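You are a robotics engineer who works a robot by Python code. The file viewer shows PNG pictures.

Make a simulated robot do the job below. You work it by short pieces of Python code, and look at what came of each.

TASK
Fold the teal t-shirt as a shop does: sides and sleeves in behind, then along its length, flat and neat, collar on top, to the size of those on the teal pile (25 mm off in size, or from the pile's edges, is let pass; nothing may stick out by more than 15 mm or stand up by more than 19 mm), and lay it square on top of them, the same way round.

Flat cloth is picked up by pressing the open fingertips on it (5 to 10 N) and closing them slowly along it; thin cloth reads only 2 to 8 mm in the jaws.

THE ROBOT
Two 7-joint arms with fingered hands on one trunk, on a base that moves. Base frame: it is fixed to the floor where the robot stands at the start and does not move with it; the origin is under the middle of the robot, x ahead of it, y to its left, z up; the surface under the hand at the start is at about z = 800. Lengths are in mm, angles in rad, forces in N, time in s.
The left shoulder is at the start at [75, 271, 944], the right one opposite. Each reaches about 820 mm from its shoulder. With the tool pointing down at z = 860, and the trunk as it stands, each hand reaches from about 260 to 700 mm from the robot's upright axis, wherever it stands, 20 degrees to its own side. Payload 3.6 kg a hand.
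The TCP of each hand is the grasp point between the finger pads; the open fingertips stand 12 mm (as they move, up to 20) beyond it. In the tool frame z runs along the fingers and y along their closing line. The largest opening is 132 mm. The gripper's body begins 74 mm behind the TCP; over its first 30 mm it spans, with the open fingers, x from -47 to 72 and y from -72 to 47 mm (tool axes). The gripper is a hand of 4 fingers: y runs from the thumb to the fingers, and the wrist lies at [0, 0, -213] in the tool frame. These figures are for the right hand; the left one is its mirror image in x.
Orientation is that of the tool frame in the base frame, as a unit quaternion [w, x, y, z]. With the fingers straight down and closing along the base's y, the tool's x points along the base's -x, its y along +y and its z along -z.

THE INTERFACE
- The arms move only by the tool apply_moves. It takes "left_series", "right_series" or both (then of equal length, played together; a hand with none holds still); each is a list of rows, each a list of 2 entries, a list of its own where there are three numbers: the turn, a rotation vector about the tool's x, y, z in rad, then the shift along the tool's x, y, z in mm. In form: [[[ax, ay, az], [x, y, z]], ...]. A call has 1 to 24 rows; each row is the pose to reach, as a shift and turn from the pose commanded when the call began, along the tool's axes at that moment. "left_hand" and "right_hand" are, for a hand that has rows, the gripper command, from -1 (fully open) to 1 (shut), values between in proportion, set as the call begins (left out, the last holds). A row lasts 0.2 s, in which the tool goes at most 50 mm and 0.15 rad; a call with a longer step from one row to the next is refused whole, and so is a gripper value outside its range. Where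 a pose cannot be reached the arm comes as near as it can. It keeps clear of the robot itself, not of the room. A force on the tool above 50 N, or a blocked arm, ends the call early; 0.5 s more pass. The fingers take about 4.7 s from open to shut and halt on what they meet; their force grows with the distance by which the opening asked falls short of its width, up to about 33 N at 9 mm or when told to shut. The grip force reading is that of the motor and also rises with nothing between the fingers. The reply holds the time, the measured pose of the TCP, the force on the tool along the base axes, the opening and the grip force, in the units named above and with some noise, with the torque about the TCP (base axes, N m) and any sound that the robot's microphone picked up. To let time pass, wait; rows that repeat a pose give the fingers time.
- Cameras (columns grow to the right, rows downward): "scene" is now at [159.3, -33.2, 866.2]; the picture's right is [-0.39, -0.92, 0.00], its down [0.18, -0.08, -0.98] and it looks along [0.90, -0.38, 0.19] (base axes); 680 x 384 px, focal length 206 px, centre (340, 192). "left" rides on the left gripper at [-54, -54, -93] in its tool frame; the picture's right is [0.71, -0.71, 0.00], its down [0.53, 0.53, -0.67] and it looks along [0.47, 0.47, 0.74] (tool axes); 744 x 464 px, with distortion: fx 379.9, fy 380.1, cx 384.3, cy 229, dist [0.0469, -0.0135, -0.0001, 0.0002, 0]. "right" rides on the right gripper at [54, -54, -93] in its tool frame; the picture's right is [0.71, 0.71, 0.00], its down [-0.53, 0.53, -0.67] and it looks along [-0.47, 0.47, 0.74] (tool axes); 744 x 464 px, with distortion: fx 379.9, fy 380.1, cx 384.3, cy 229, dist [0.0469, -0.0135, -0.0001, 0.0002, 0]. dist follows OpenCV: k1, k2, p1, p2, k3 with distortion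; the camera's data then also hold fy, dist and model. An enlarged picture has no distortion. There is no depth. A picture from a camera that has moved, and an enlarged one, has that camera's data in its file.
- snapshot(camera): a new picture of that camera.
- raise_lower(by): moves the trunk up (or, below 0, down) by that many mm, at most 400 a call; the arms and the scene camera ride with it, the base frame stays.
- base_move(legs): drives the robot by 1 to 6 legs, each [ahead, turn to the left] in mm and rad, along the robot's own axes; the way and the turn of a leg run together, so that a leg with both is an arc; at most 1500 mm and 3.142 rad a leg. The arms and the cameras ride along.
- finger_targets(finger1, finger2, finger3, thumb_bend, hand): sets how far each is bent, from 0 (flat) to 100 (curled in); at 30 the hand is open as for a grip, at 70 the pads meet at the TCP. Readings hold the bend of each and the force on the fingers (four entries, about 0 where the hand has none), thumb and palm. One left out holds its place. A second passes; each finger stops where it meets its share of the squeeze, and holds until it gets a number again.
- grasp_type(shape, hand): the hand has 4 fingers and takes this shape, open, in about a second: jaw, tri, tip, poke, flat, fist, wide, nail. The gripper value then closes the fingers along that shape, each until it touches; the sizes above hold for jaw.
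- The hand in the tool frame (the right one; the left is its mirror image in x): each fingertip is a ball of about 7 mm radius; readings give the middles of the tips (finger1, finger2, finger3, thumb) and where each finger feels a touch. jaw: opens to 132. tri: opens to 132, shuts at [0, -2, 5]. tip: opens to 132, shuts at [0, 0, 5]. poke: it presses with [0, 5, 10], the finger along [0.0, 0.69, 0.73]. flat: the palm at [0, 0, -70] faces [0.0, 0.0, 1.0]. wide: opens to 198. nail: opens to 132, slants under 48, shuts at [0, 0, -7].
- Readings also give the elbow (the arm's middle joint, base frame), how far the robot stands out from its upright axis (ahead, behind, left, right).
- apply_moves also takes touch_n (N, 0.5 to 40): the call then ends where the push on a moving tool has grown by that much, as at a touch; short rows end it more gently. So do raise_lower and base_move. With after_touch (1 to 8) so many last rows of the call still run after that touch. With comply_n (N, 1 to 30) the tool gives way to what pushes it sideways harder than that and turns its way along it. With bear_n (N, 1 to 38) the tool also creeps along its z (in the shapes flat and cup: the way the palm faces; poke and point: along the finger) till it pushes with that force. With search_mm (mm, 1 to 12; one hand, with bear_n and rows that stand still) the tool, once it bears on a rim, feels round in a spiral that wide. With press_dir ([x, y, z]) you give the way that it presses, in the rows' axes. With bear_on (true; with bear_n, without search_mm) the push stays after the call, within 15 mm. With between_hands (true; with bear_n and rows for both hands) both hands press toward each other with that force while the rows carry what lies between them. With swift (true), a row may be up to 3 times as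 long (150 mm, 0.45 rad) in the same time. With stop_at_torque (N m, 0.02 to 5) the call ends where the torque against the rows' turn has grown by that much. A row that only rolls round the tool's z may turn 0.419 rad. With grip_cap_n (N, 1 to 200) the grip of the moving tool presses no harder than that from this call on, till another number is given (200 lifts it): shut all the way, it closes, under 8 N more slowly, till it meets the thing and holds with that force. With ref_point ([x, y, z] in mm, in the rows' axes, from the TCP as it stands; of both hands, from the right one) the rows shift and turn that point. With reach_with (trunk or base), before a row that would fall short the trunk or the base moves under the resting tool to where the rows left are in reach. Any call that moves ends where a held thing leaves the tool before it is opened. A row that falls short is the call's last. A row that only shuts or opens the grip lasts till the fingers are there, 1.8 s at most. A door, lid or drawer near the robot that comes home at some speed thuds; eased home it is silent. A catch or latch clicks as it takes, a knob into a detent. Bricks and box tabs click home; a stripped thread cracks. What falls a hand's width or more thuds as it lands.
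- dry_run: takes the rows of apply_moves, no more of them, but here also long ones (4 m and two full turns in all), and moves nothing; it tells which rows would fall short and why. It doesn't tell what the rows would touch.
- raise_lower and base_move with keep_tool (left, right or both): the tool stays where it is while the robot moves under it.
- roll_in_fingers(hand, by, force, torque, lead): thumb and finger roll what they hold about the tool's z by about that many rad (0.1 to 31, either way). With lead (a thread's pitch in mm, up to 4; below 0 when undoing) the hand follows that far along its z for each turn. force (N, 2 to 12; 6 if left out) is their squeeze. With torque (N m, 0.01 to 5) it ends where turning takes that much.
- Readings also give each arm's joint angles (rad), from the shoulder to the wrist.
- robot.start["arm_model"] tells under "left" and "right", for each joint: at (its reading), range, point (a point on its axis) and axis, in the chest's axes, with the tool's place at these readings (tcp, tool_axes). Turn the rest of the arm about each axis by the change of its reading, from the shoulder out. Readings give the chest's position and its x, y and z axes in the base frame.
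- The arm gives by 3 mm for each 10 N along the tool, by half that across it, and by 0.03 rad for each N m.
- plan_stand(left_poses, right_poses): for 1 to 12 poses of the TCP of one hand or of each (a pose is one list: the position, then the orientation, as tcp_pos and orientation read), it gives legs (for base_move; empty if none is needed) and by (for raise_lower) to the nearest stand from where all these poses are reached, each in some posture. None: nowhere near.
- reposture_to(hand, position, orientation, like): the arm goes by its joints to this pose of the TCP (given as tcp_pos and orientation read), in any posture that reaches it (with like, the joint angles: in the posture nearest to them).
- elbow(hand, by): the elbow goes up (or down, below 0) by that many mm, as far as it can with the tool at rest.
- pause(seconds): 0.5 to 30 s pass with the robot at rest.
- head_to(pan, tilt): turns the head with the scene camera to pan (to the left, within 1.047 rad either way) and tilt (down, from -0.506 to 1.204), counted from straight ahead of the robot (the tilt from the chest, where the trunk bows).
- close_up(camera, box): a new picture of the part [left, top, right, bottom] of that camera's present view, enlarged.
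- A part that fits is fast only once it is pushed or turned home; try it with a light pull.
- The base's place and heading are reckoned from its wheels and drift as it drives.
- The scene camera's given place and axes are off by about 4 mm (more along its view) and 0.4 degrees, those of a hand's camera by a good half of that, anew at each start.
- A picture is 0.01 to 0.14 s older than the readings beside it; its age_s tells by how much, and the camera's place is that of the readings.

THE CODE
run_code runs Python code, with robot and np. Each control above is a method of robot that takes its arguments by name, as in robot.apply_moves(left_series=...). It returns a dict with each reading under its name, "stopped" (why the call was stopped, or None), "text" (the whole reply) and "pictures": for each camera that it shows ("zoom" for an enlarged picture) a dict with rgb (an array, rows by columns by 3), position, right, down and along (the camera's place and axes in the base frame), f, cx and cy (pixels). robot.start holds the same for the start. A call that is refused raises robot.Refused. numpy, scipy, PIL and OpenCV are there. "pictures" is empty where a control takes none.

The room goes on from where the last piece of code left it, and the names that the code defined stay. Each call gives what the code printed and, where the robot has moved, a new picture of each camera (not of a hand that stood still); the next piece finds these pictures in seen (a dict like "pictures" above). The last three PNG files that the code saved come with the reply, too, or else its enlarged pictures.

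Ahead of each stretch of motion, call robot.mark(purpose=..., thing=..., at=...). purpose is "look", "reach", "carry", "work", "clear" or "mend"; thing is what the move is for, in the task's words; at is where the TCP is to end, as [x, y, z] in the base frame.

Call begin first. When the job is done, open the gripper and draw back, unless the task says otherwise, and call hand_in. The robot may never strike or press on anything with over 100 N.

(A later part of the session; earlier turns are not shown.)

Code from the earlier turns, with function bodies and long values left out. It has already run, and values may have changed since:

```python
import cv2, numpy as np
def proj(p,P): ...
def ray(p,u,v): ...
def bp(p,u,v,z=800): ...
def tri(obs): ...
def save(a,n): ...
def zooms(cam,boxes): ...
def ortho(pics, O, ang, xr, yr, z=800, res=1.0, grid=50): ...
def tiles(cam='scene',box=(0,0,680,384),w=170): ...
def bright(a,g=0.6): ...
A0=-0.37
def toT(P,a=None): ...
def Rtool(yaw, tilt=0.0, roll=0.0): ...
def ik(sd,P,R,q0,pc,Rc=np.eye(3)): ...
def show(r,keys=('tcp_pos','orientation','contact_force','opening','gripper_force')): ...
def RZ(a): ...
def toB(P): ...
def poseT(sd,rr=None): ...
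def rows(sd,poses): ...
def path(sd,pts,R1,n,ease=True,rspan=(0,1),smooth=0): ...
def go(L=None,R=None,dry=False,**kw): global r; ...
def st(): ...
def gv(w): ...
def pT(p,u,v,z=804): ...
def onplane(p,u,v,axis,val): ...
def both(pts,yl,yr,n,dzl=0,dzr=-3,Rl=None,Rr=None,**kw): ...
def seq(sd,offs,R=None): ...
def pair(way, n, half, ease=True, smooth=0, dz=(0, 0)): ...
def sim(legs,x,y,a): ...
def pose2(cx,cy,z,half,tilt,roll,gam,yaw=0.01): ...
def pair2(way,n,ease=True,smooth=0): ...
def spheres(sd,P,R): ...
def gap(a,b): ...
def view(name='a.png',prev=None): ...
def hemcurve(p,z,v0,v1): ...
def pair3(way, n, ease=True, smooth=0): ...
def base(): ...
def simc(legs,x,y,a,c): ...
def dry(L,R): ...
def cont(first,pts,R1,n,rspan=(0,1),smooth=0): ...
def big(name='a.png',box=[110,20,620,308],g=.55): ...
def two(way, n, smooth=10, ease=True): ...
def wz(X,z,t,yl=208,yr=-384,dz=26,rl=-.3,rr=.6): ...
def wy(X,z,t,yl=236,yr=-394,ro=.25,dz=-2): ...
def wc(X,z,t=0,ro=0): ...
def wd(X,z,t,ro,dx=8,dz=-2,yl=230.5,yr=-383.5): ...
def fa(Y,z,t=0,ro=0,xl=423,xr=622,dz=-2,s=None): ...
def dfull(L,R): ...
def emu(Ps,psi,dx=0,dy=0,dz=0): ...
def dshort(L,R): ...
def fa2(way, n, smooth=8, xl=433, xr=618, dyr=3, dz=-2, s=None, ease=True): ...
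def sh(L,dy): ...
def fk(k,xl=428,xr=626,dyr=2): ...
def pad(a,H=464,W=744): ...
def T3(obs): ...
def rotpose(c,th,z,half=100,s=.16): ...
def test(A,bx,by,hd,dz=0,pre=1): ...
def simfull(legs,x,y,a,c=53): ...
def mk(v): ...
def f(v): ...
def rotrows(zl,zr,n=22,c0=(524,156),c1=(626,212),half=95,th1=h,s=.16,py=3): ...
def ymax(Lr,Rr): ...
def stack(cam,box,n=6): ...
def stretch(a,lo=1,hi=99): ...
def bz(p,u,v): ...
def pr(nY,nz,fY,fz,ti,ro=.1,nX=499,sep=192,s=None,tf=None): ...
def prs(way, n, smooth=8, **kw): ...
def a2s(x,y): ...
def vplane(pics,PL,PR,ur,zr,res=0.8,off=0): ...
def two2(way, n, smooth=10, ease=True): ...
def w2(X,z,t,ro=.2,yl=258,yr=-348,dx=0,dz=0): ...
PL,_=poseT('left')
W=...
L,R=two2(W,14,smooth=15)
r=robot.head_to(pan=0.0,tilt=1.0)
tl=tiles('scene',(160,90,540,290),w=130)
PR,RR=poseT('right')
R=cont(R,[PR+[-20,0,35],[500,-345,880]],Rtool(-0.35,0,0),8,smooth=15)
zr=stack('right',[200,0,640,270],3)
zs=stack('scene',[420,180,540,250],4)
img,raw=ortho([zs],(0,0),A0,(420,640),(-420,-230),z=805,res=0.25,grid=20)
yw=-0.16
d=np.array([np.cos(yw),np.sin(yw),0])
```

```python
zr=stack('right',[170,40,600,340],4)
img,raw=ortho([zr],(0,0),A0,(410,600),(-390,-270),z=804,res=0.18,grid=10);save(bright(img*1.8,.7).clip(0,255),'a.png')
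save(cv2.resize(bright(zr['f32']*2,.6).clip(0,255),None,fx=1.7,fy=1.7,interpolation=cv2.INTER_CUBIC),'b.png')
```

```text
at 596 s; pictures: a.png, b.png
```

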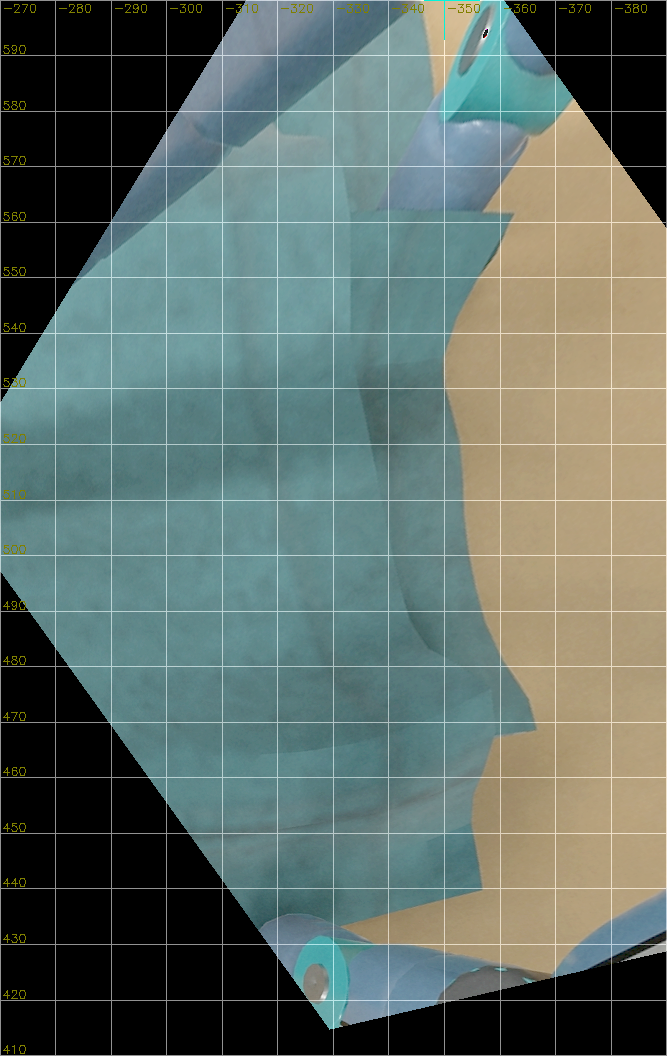

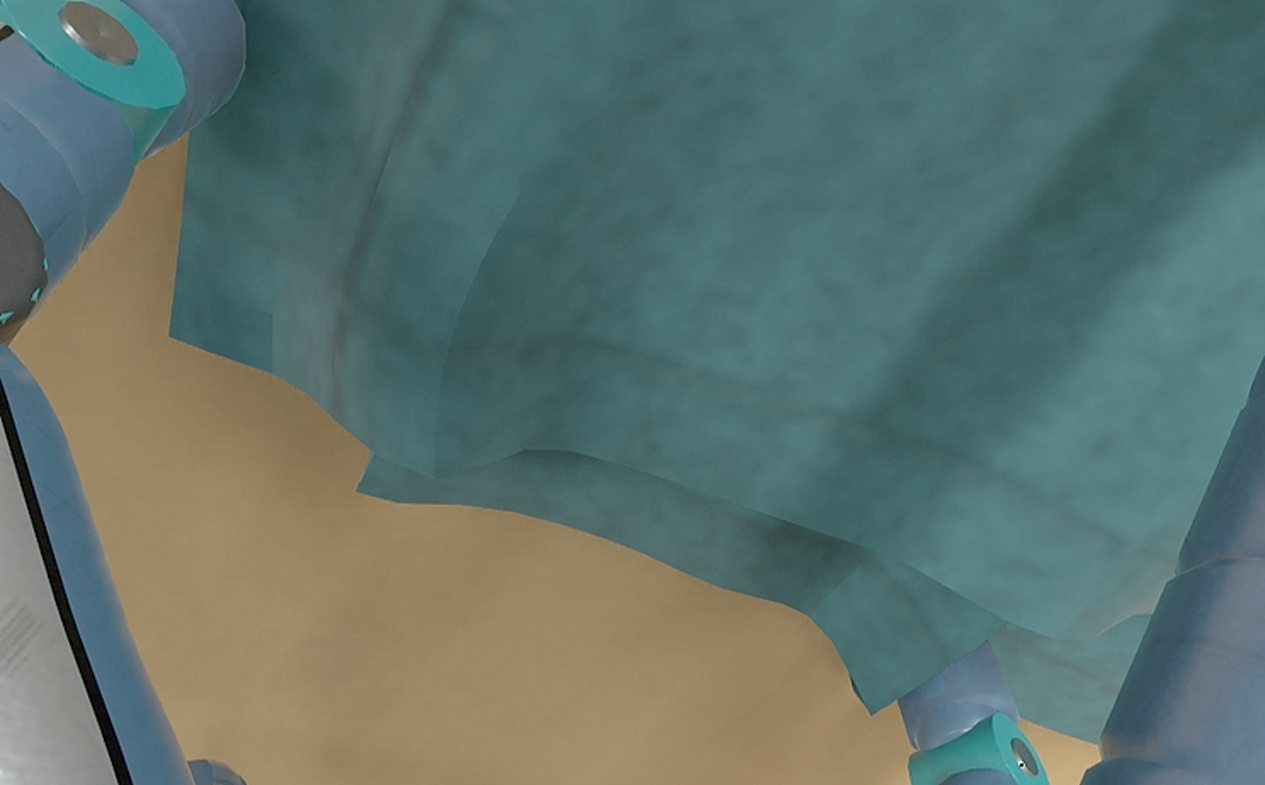

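```python
Rt=Rtool(0,0.22)
def tcp_for(tip,Rm,tp): return np.array(tip,float)-Rm@np.array(tp,float)
th=[0,-40,5]
P1=tcp_for([447,-330,826],Rt,th)
P0,_=poseT('right')
R=path('right',[P0+[0,0,18],P1+[0,0,4],P1],Rt,9,smooth=4,rspan=(.15,.9))
go(None,R,right_hand=gv(66))
print(r['right_fingertips'],P1)
go(None,seq('right',[[0,0,-3*i] for i in range(1,10)]),touch_n=3.5)
go(None,seq('right',[[-5.5*i,-.6*i,0] for i in range(1,10)]),bear_n=4)
P0,_=poseT('right')
go(None,path('right',[P0+[0,0,25],[415,-335,850]],Rtool(0),7,smooth=6),right_hand=gv(42))
zr=stack('right',[170,0,600,300],4)
img,raw=ortho([zr],(0,0),A0,(370,540),(-390,-270),z=805,res=0.18,grid=10);save(bright(img*1.8,.7).clip(0,255),'a.png')
```

```text
t 599.1 stopped None chest [130.0, -80.4, 1380.8]
  left [399.6 256.1 838.9] z [ 0.56 -0.1  -0.82] y [-0.82  0.   -0.57] F [ 0.4 -0.2  0.1] open 0.0 grip 32.7 ff [0.1, 0.1, 0.0, 0.0, 0.0, 0.0]
  right [ 483.8 -330.6  835.7] z [ 0.22 -0.   -0.98] y [0.98 0.01 0.22] F [ 0.5  0.8 -0.5] open 12.0 grip 0.1 ff [0.0, 0.1, 0.0, 0.0, 0.0, 0.1]
  > right joints allow a turn about the tool's z of: [2.443, -5.411]
  > stops so far: 1
[[92.6, 0.6, -7.5], [0.4, 13.6, 2.8], [-93.9, 0.1, -7.0], [-0.2, -8.7, 3.8]] [ 484.94474986 -330.          839.60867217]
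t 601.5 stopped stopped in row 9 (right hand): the force on the tool changed by as much as was asked; the commanded pose now lies on the row's line, as far along as the tool got chest [129.6, -80.1, 1380.8]
  left [399.4 256.3 838.9] z [ 0.56 -0.1  -0.82] y [-0.82  0.   -0.57] F [ 0.4 -0.   0. ] open 0.0 grip 33.4 ff [0.0, 0.0, 0.0, 0.1, 0.0, 0.1]
  right [ 483.5 -330.2  815.3] z [ 0.22 -0.   -0.98] y [0.98 0.01 0.22] F [0.7 0.8 1.5] open 10.7 grip 1.1 ff [0.0, 0.0, 0.0, 0.0, 0.0, 0.0]
  > right joints allow a turn about the tool's z of: [2.443, -5.411]
  > stops so far: 1
  > stopped in row 9 (right hand): the force on the tool changed by as much as was asked; the commanded pose now lies on the row's line, as far along as the tool got
t 603.8 stopped None chest [130.0, -80.0, 1380.8]
  left [399.5 256.4 838.8] z [ 0.56 -0.1  -0.82] y [-0.82  0.   -0.57] F [ 0.5 -0.1  0.4] open 0.0 grip 32.7 ff [0.1, 0.1, 0.0, 0.1, 0.0, 0.0]
  right [ 437.2 -334.3  812.4] z [ 0.23  0.   -0.97] y [0.97 0.   0.23] F [2.9 1.1 6.8] open 11.3 grip 0.8 ff [0.0, 0.0, 0.0, 0.0, 0.0, 0.0]
  > right joints allow a turn about the tool's z of: [2.269, -5.585]
  > stops so far: 1
t 605.7 stopped None chest [129.8, -80.4, 1380.8]
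  left [399.5 256.1 839. ] z [ 0.56 -0.1  -0.82] y [-0.82  0.   -0.57] F [ 0.4 -0.1  0.1] open 0.0 grip 33.1 ff [0.0, 0.0, 0.0, 0.0, 0.1, 0.1]
  right [ 412.7 -335.8  847.2] z [-0.01 -0.   -1.  ] y [ 1.   -0.   -0.01] F [ 0.2  0.3 -0.1] open 42.1 grip 0.1 ff [0.0, 0.1, 0.0, 0.0, 0.1, 0.1]
  > right joints allow a turn about the tool's z of: [2.793, -5.236]
  > stops so far: 1
at 606 s; pictures: scene, right, a.png
```

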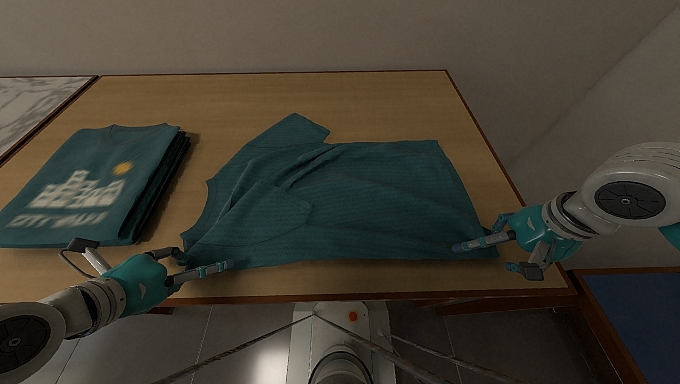

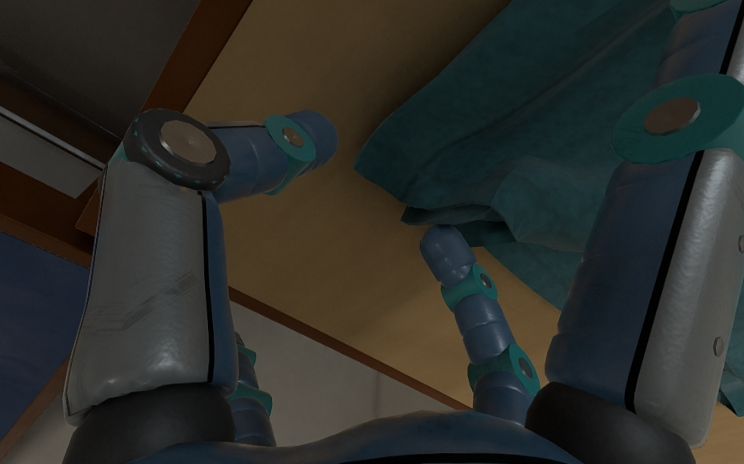

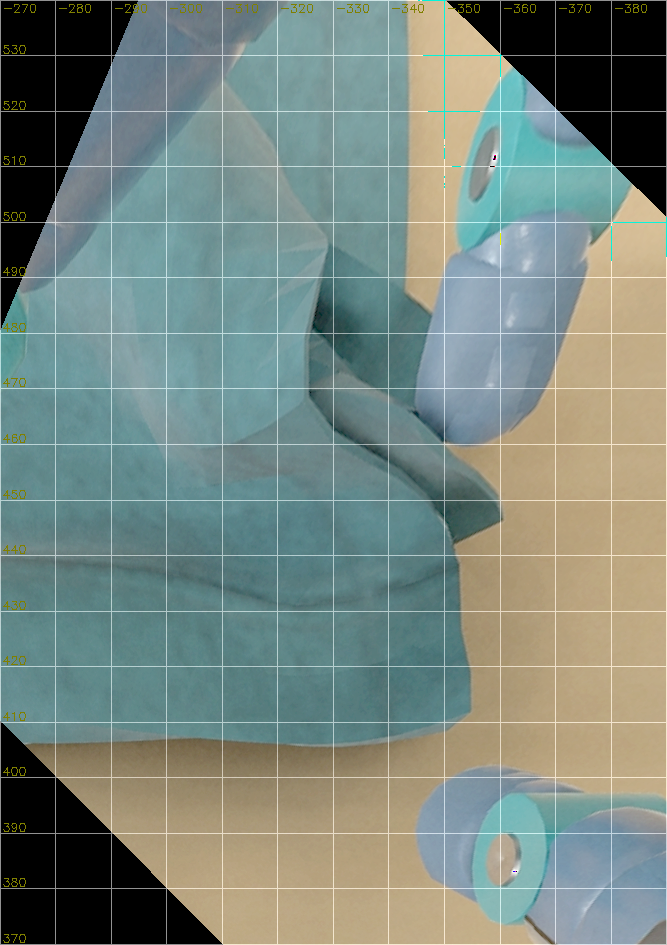

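```python
go(None,path('right',[[409,-334,826]],Rtool(0),6),right_hand=gv(28))
print(r['right_fingertips'])
go(None,seq('right',[[0,0,-3*i] for i in range(1,9)]),touch_n=4)
print(r['right_fingertips'])
go(None,seq('right',[[min(4,i),0,0] for i in range(1,9)]),right_hand=1,bear_n=5)
go(None,path('right',[poseT('right')[0]+[-10,-4,90]],Rtool(0,.3,.1),8))
z1=big('a.png',[420,190,580,290],.5)
```

```text
t 607.1 stopped None chest [129.8, -80.4, 1380.8]
  left [399.5 256.1 839. ] z [ 0.56 -0.1  -0.82] y [-0.82  0.   -0.57] F [ 0.5 -0.   0.2] open 0.0 grip 33.3 ff [0.0, 0.1, 0.1, 0.0, 0.0, 0.0]
  right [ 409.7 -334.7  825.2] z [ 0. -0. -1.] y [ 1. -0.  0.] F [0.3 0.6 0.1] open 28.6 grip 0.0 ff [0.0, 0.0, 0.1, 0.0, 0.1, 0.1]
  > right joints allow a turn about the tool's z of: [2.793, -5.236]
  > stops so far: 1
[[96.4, 0.3, -8.6], [-0.5, 20.3, 4.5], [-92.2, 0.1, -6.6], [0.0, -20.6, 5.5]]
t 608.9 stopped stopped in row 6 (right hand): the force on the tool changed by as much as was asked; the commanded pose now lies on the row's line, as far along as the tool got chest [129.7, -80.1, 1380.8]
  left [399.4 256.3 838.9] z [ 0.56 -0.1  -0.82] y [-0.82  0.   -0.57] F [0.5 0.1 0.4] open 0.0 grip 32.3 ff [0.0, 0.0, 0.0, 0.0, 0.0, 0.1]
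  right [ 410.5 -334.1  815.8] z [ 0. -0. -1.] y [ 1. -0.  0.] F [-0.4  0.3  2.7] open 28.6 grip 0.0 ff [0.0, 0.0, 0.0, 0.0, 0.0, 0.1]
  > right joints allow a turn about the tool's z of: [2.618, -5.236]
  > stops so far: 1
  > stopped in row 6 (right hand): the force on the tool changed by as much as was asked; the commanded pose now lies on the row's line, as far along as the tool got
[[96.4, 0.3, -8.6], [-0.5, 20.3, 4.5], [-92.2, 0.1, -6.6], [0.0, -20.6, 5.5]]
t 611.0 stopped None chest [129.9, -80.1, 1380.8]
  left [399.5 256.3 838.9] z [ 0.56 -0.1  -0.82] y [-0.82  0.   -0.57] F [ 0.5 -0.   0.2] open 0.0 grip 33.1 ff [0.1, 0.0, 0.0, 0.0, 0.1, 0.1]
  right [ 415.1 -333.8  817.1] z [ 0. -0. -1.] y [ 1. -0.  0.] F [1.8 0.4 5.9] open 0.0 grip 33.5 ff [0.0, 0.0, 0.0, 0.1, 0.1, 0.1]
  > right joints allow a turn about the tool's z of: [2.793, -5.236]
  > stops so far: 1
t 613.1 stopped None chest [129.5, -80.3, 1380.8]
  left [399.3 256.1 839.1] z [ 0.56 -0.1  -0.82] y [-0.82  0.   -0.57] F [ 0.3 -0.1  0.2] open 0.0 grip 33.1 ff [0.0, 0.0, 0.1, 0.0, 0.0, 0.1]
  right [ 404.3 -338.8  904.9] z [ 0.29  0.1  -0.95] y [0.96 0.   0.29] F [ 0.5  0.9 -0.9] open 0.2 grip 3.1 ff [0.1, 0.0, 0.0, 0.0, 0.1, 0.0]
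  > right joints allow a turn about the tool's z of: [2.269, -5.411]
  > stops so far: 1
at 613 s; pictures: scene, right, a.png
```

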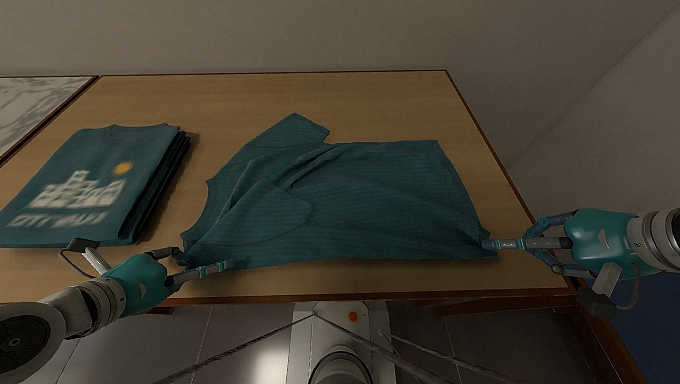

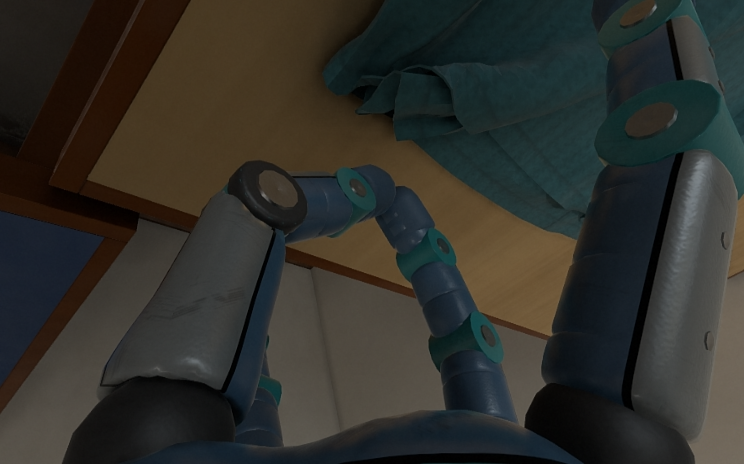

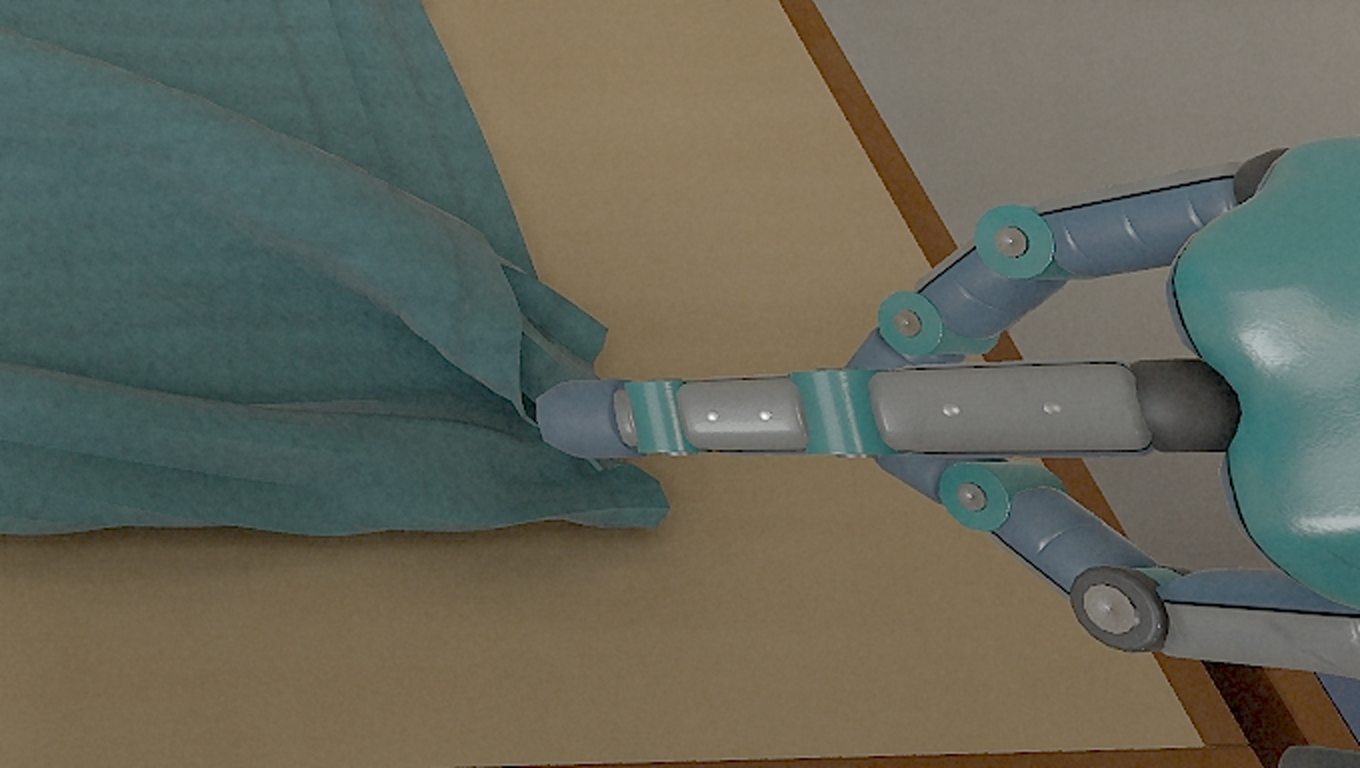

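```python
zr=stack('right',[280,0,560,180],4)
img,raw=ortho([zr],(0,0),A0,(370,540),(-390,-270),z=808,res=0.18,grid=10);save(bright(img*1.8,.7).clip(0,255),'a.png')
save(cv2.resize(bright(zr['f32']*2,.6).clip(0,255),None,fx=1.7,fy=1.7,interpolation=cv2.INTER_CUBIC),'b.png')
tl=tiles('scene',(160,90,540,290),w=130)
img,raw=ortho(tl,(0,0),A0,(350,1000),(-450,360),z=804,res=0.75,grid=50);save(bright(img*1.25,.8).clip(0,255),'c.png')
```

```text
at 613 s; pictures: a.png, b.png, c.png
```

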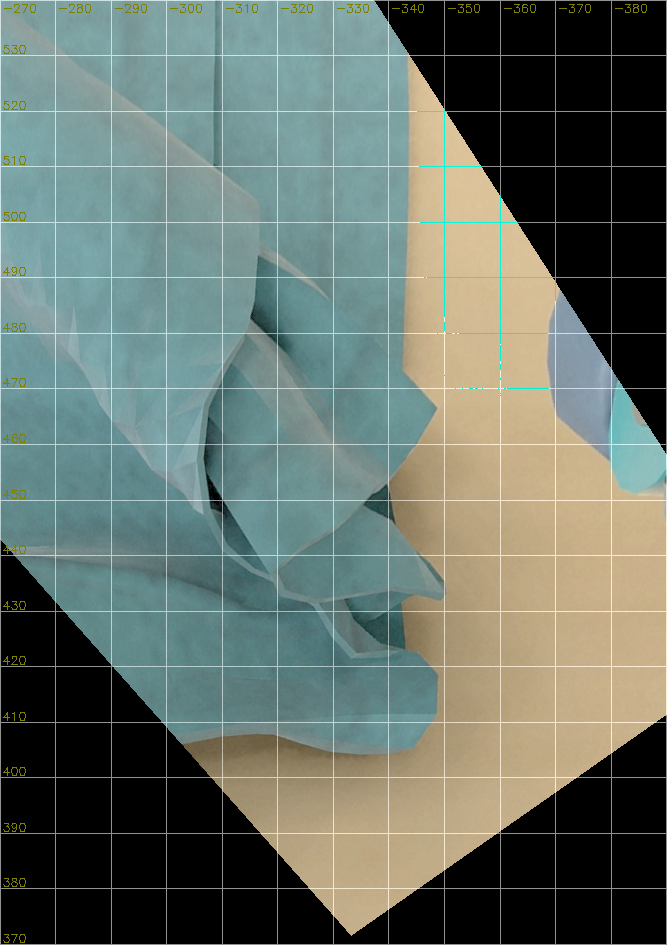

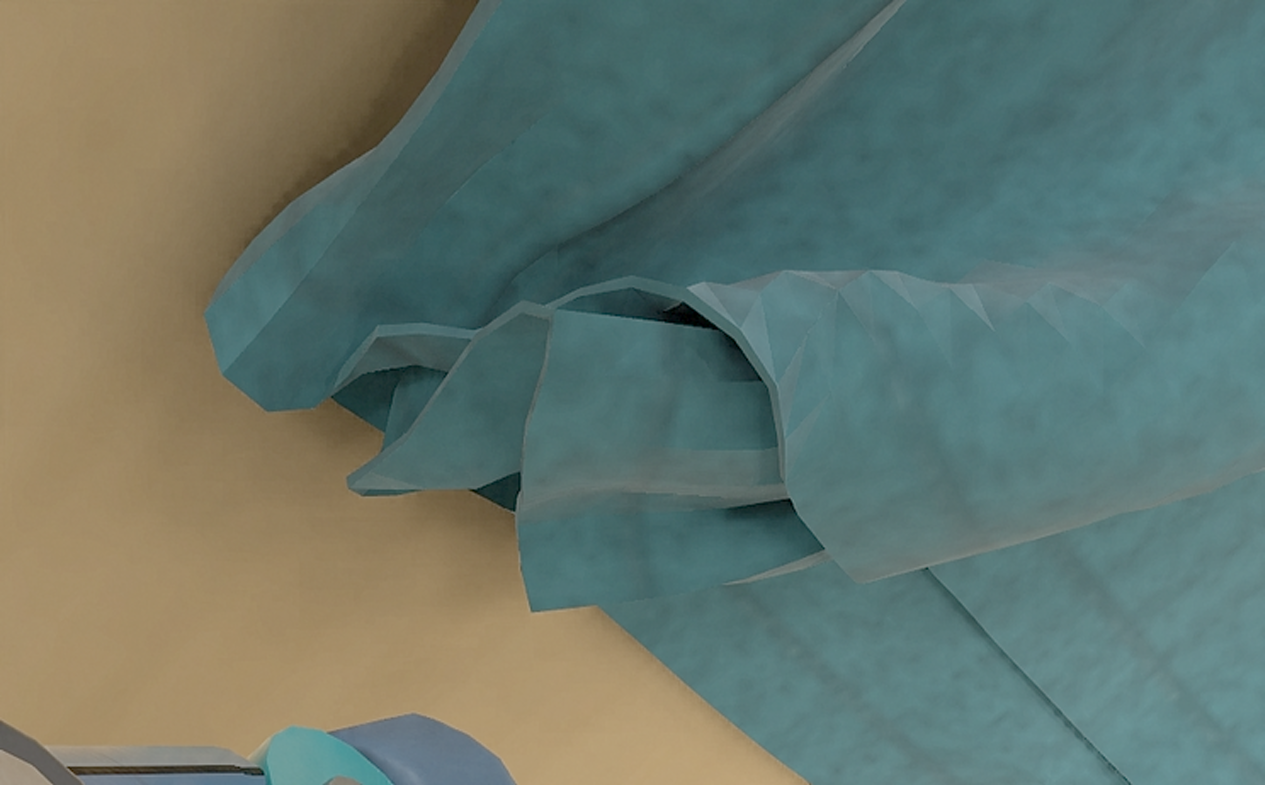

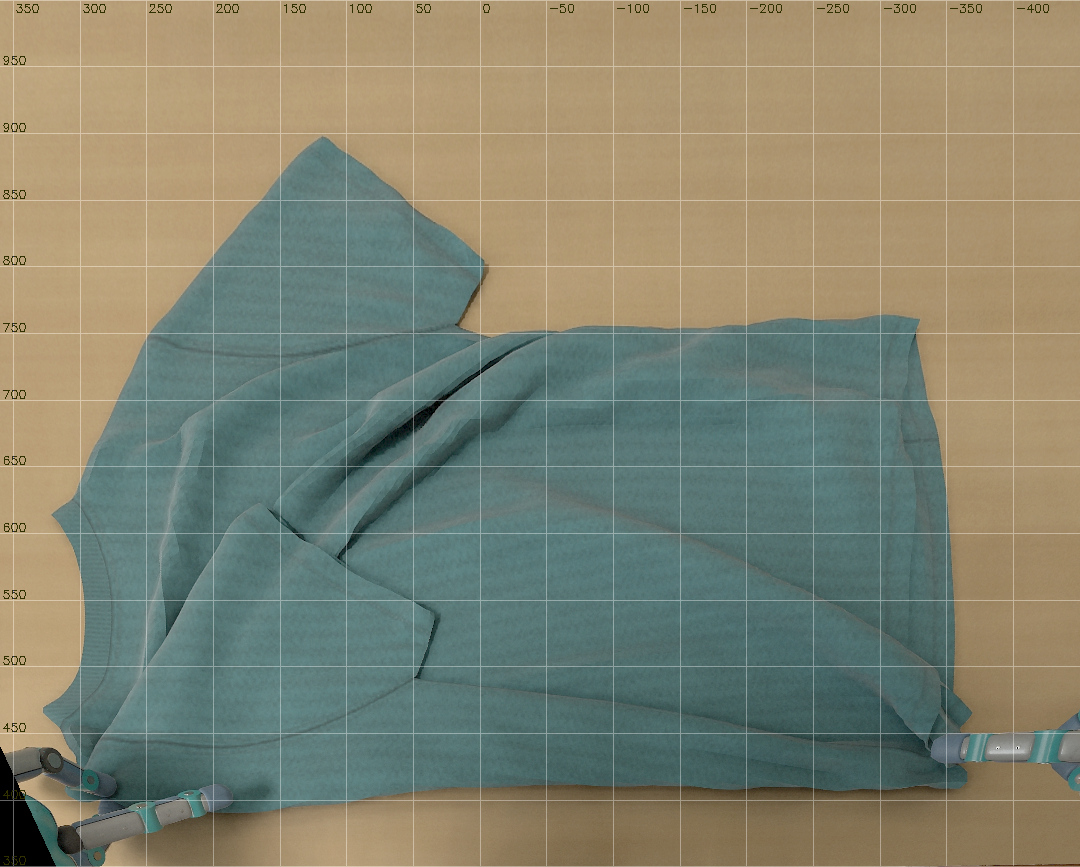

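```python
go(None,path('right',[[411,-305,850],[412,-305,832]],Rtool(0),8,smooth=8),right_hand=gv(28))
go(None,seq('right',[[0,0,-3*i] for i in range(1,11)]),touch_n=4.5)
print(r['right_fingertips'])
go(None,seq('right',[[min(3,i),0,0] for i in range(1,9)]),right_hand=1,bear_n=6)
go(None,path('right',[poseT('right')[0]+[-8,-4,70]],Rtool(0,.2,.1),8))
z1=big('a.png',[400,190,560,290],.5)
```

```text
t 615.2 stopped None chest [129.9, -80.3, 1380.8]
  left [399.5 256.1 838.9] z [ 0.56 -0.1  -0.82] y [-0.82  0.   -0.57] F [ 0.4 -0.1  0.2] open 0.0 grip 32.8 ff [0.0, 0.0, 0.0, 0.0, 0.1, 0.0]
  right [ 411.7 -305.2  831.6] z [ 0. -0. -1.] y [ 1.   -0.01  0.  ] F [ 0.5  0.5 -0.1] open 30.5 grip 0.1 ff [0.0, 0.0, 0.1, 0.0, 0.1, 0.0]
  > right joints allow a turn about the tool's z of: [2.443, -5.236]
  > stops so far: 1
t 617.4 stopped stopped in row 8 (right hand): the force on the tool changed by as much as was asked; the commanded pose now lies on the row's line, as far along as the tool got chest [129.8, -80.1, 1380.8]
  left [399.5 256.3 838.9] z [ 0.56 -0.1  -0.82] y [-0.82  0.   -0.57] F [0.5 0.1 0.3] open 0.0 grip 33.1 ff [0.0, 0.0, 0.1, 0.1, 0.0, 0.0]
  right [ 412.6 -304.4  815. ] z [ 0.01 -0.   -1.  ] y [ 1.   -0.01  0.01] F [0.5 0.2 3.1] open 28.9 grip 0.0 ff [0.0, 0.1, 0.1, 0.0, 0.0, 0.0]
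  > right joints allow a turn about the tool's z of: [2.443, -5.236]
  > stops so far: 1
  > stopped in row 8 (right hand): the force on the tool changed by as much as was asked; the commanded pose now lies on the row's line, as far along as the tool got
[[91.3, 0.1, -5.9], [0.0, 20.1, 4.4], [-94.4, 0.2, -6.4], [0.0, -20.9, 5.0]]
t 619.5 stopped None chest [129.7, -80.2, 1380.7]
  left [399.5 256.3 838.9] z [ 0.56 -0.1  -0.82] y [-0.82  0.   -0.57] F [ 0.4 -0.   0.4] open 0.0 grip 32.9 ff [0.1, 0.0, 0.0, 0.0, 0.1, 0.1]
  right [ 414.7 -304.3  814.1] z [ 0. -0. -1.] y [ 1. -0.  0.] F [0.1 0.5 2.6] open 0.0 grip 33.5 ff [0.0, 0.1, 0.0, 0.1, 0.1, 0.0]
  > right joints allow a turn about the tool's z of: [2.443, -5.236]
  > stops so far: 1
t 621.5 stopped None chest [129.8, -80.3, 1380.8]
  left [399.5 256.2 839. ] z [ 0.56 -0.1  -0.82] y [-0.82  0.   -0.57] F [0.5 0.1 0.2] open 0.0 grip 33.2 ff [0.0, 0.1, 0.0, 0.1, 0.0, 0.1]
  right [ 406.8 -308.5  882.8] z [ 0.2   0.1  -0.98] y [ 0.98 -0.    0.2 ] F [ 0.3  0.8 -1. ] open 0.0 grip 32.8 ff [0.0, 0.0, 0.0, 0.1, 0.0, 0.0]
  > right joints allow a turn about the tool's z of: [2.269, -5.585]
  > stops so far: 1
at 622 s; pictures: scene, right, a.png
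```

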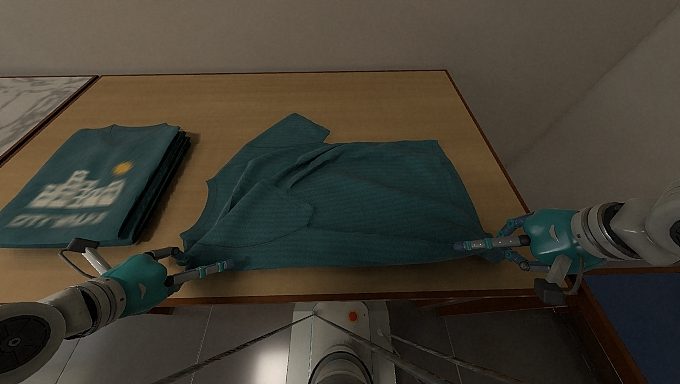

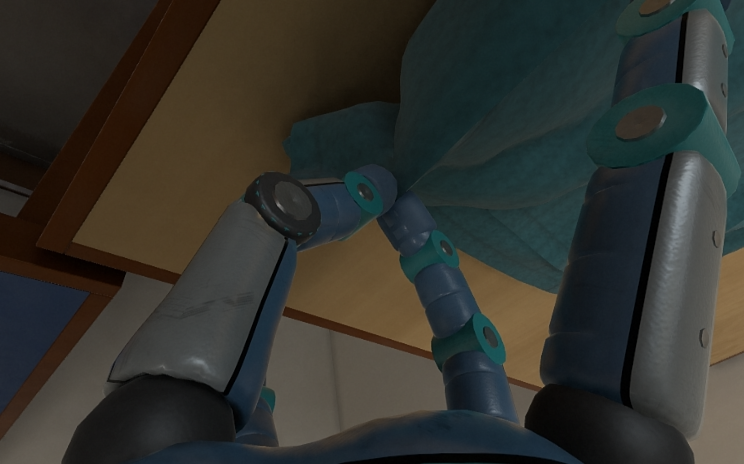

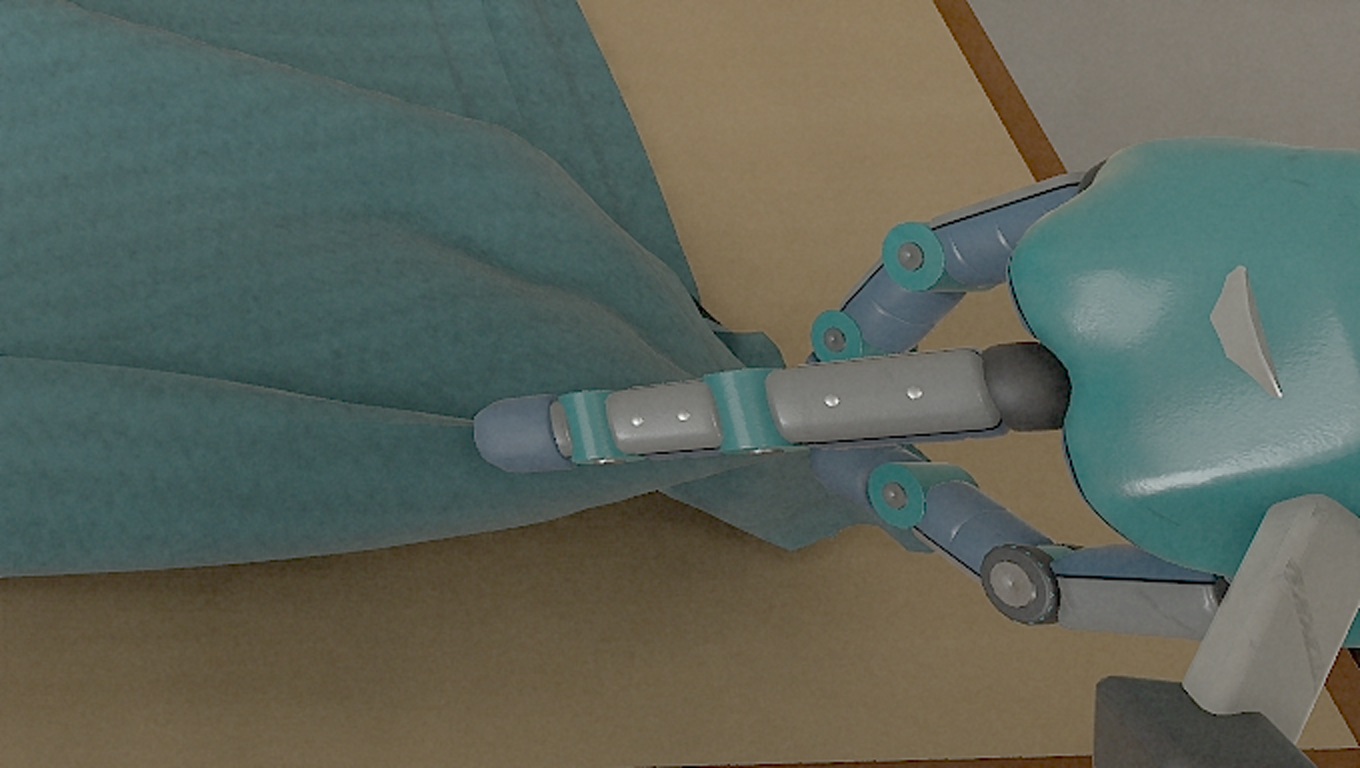

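```python
robot.mark(purpose="mend",thing="teal t-shirt (hang it from its side seam to take out the twist)",at=toB([925,258,1390]).round().tolist())
PL,_=poseT('left');PR,_=poseT('right')
W=[(PL[0],PL[1],PL[2],.6,-.1,PR[0],PR[1],PR[2],.2,.1),(450,256,920,.6,-.15,450,-312,1010,.4,.1),(650,257,1140,.8,-.2,650,-316,1235,.8,.2),(850,258,1360,1.0,-.2,850,-318,1455,1.1,.2),(925,258,1390,1.05,-.2,925,-318,1485,1.2,.2)]
L,R=two2(W,24,smooth=25)
print(dshort(L,R));go(L,R)
r=robot.head_to(pan=0.0,tilt=0.35)
tl=tiles('scene',(150,0,560,300),w=200)
tl=tiles('scene',(150,0,560,300),w=200)
save(vplane(tl,poseT('left')[0],poseT('right')[0],(-120,720),(800,1530),res=.8,off=3),'a.png')
```

```text
every row is in reach
t 627.8 stopped None chest [131.0, -81.1, 1380.5]
  left [ 924.8  257.6 1389.7] z [ 0.85 -0.2  -0.49] y [-0.5   0.   -0.87] F [ 0.7 -0.7 -0.6] open 0.0 grip 33.2 ff [0.0, 0.0, 0.0, 0.0, 0.0, 0.1]
  right [ 923.5 -318.6 1486.4] z [ 0.91  0.2  -0.36] y [ 0.36 -0.    0.93] F [ 1.6  1.6 -2.9] open 0.0 grip 33.1 ff [0.0, 0.0, 0.0, 0.0, 0.1, 0.0]
  > left joints allow a turn about the tool's z of: [3.316, -3.142]
  > right joints allow a turn about the tool's z of: [3.84, -3.316]
  > stops so far: 1
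at 631 s; pictures: scene, right, left, a.png
```

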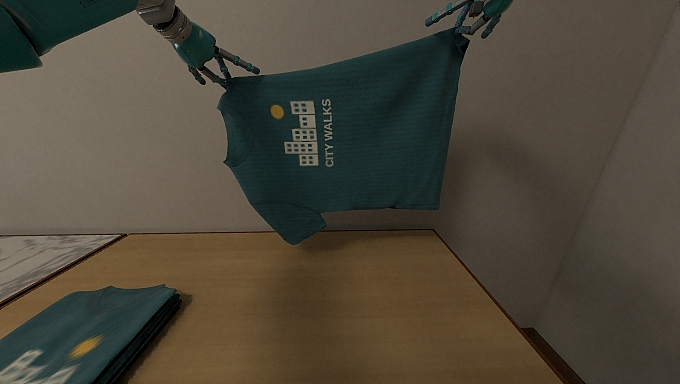

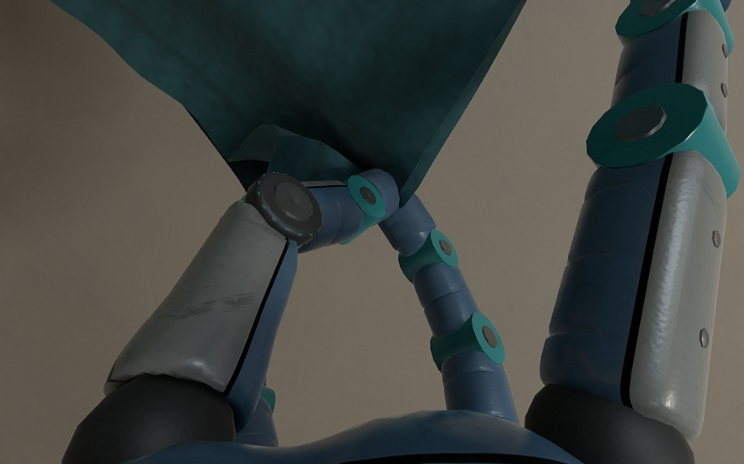

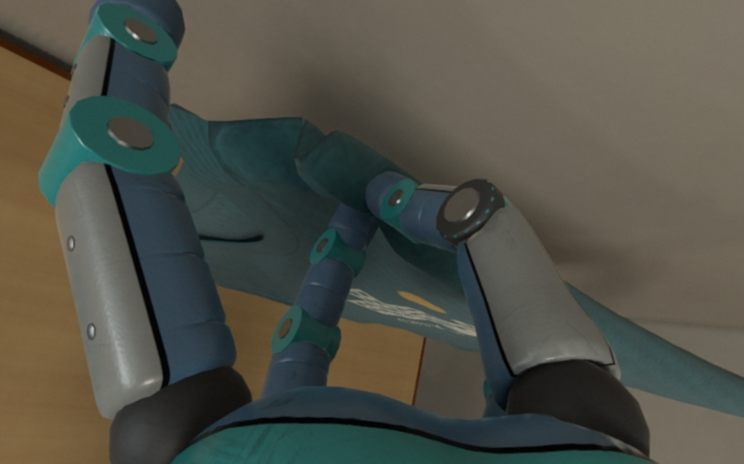

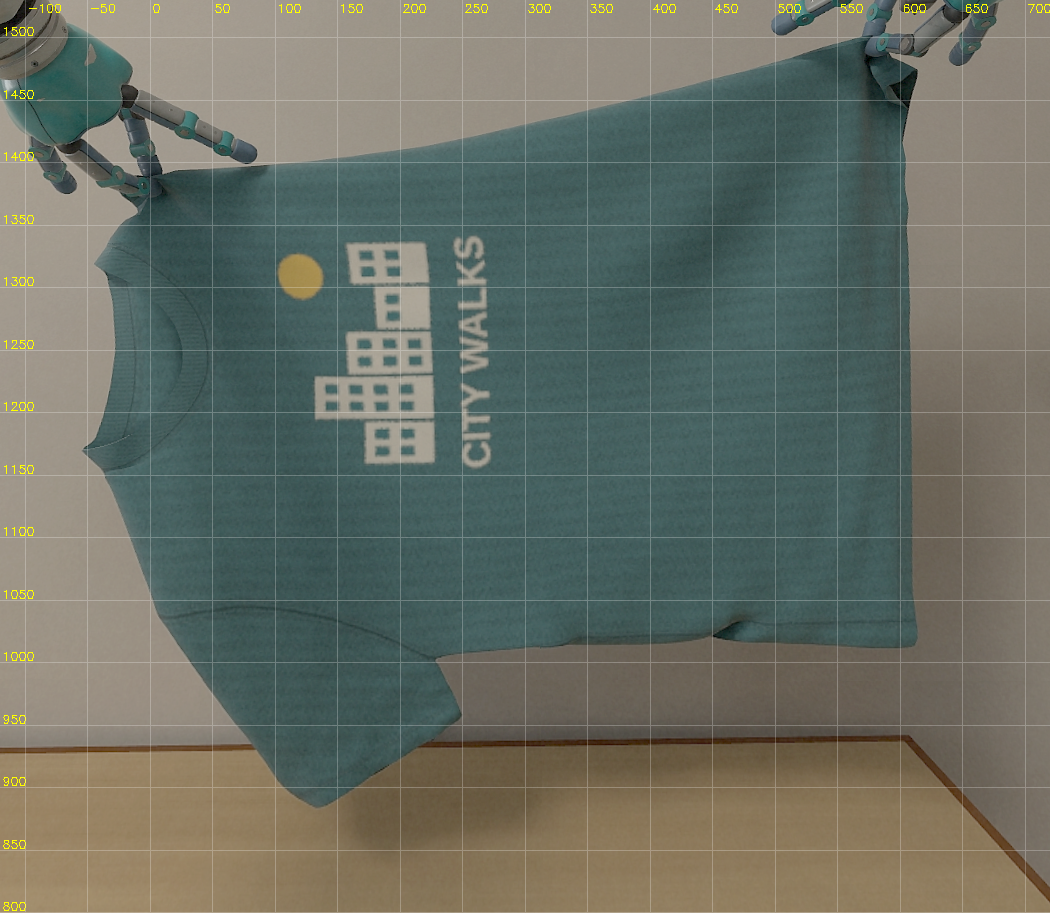

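```python
st()
robot.mark(purpose="work",thing="teal t-shirt (lay it face down and fold the first side in)",at=toB([400,256,838]).round().tolist())
PL,_=poseT('left');PR,_=poseT('right')
W=[(PL[0],PL[1],PL[2],1.05,-.2,PR[0],PR[1],PR[2],1.2,.2),(912,258,1330,1.05,-.2,912,-320,1428,1.1,.2),(862,258,1290,1.0,-.2,862,-321,1388,1.05,.2),(620,257,1048,.85,-.2,620,-322,1147,.7,.2)]
L,R=two2(W,17,smooth=15)
print(dshort(L,R));go(L,R)
PL,_=poseT('left');PR,_=poseT('right')
W=[(PL[0],PL[1],PL[2],.85,-.2,PR[0],PR[1],PR[2],.7,.2),(430,256,858,.65,-.1,428,-322,956,.15,.1),(405,256,842,.6,-.1,432,-324,900,-.1,.1),(401,256,839,.6,-.1,462,-323,856,-.3,.08),(400,256,838,.6,-.1,486,-321,834,-.4,.05)]
L,R=two2(W,22,smooth=10)
print(dshort(L,R));go(L,R)
r=robot.head_to(pan=0.0,tilt=1.0)
tl=tiles('scene',(160,90,540,290),w=130)
img,raw=ortho(tl,(0,0),A0,(350,1000),(-450,360),z=804,res=0.65,grid=50);save(bright(img*1.25,.8).clip(0,255),'a.png')
```

```text
t 629.3 stopped None chest [131.2, -81.1, 1380.5]
  left [ 925.1  257.5 1389.5] z [ 0.85 -0.2  -0.49] y [-0.5   0.   -0.87] F [ 0.7 -0.7 -0.7] open 0.0 grip 32.8 ff [0.1, 0.1, 0.1, 0.0, 0.1, 0.1]
  right [ 923.4 -318.4 1486.3] z [ 0.91  0.2  -0.36] y [ 0.36 -0.    0.93] F [ 1.7  1.6 -3. ] open 0.0 grip 33.2 ff [0.0, 0.0, 0.0, 0.0, 0.0, 0.0]
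  > stops so far: 1
every row is in reach
t 635.6 stopped None chest [130.4, -80.6, 1380.3]
  left [ 621.3  256.1 1047.3] z [ 0.74 -0.19 -0.64] y [-0.66 -0.   -0.75] F [ 0.6 -1.  -0.3] open 0.0 grip 33.2 ff [0.0, 0.1, 0.1, 0.0, 0.1, 0.0]
  right [ 621.8 -321.7 1146.1] z [ 0.63  0.2  -0.75] y [ 0.76 -0.    0.65] F [ 1.   1.6 -2.3] open 0.0 grip 32.8 ff [0.0, 0.1, 0.0, 0.1, 0.0, 0.0]
  > left joints allow a turn about the tool's z of: [4.014, -3.316]
  > right joints allow a turn about the tool's z of: [2.793, -5.236]
  > stops so far: 1
every row is in reach
t 640.4 stopped None chest [130.4, -80.5, 1380.8]
  left [399.5 256.4 838.6] z [ 0.56 -0.1  -0.82] y [-0.83  0.01 -0.56] F [ 1.1 -0.5 -0.1] open 0.0 grip 32.8 ff [0.0, 0.0, 0.0, 0.1, 0.0, 0.0]
  right [ 485.7 -321.7  834.5] z [-0.39  0.05 -0.92] y [ 0.92 -0.   -0.39] F [ 0.1 -0.2 -0.2] open 0.0 grip 33.3 ff [0.0, 0.0, 0.0, 0.0, 0.0, 0.0]
  > left joints allow a turn about the tool's z of: [2.618, -0.175]
  > right joints allow a turn about the tool's z of: [3.142, -3.491]
  > stops so far: 1
at 643 s; pictures: scene, right, left, a.png
```

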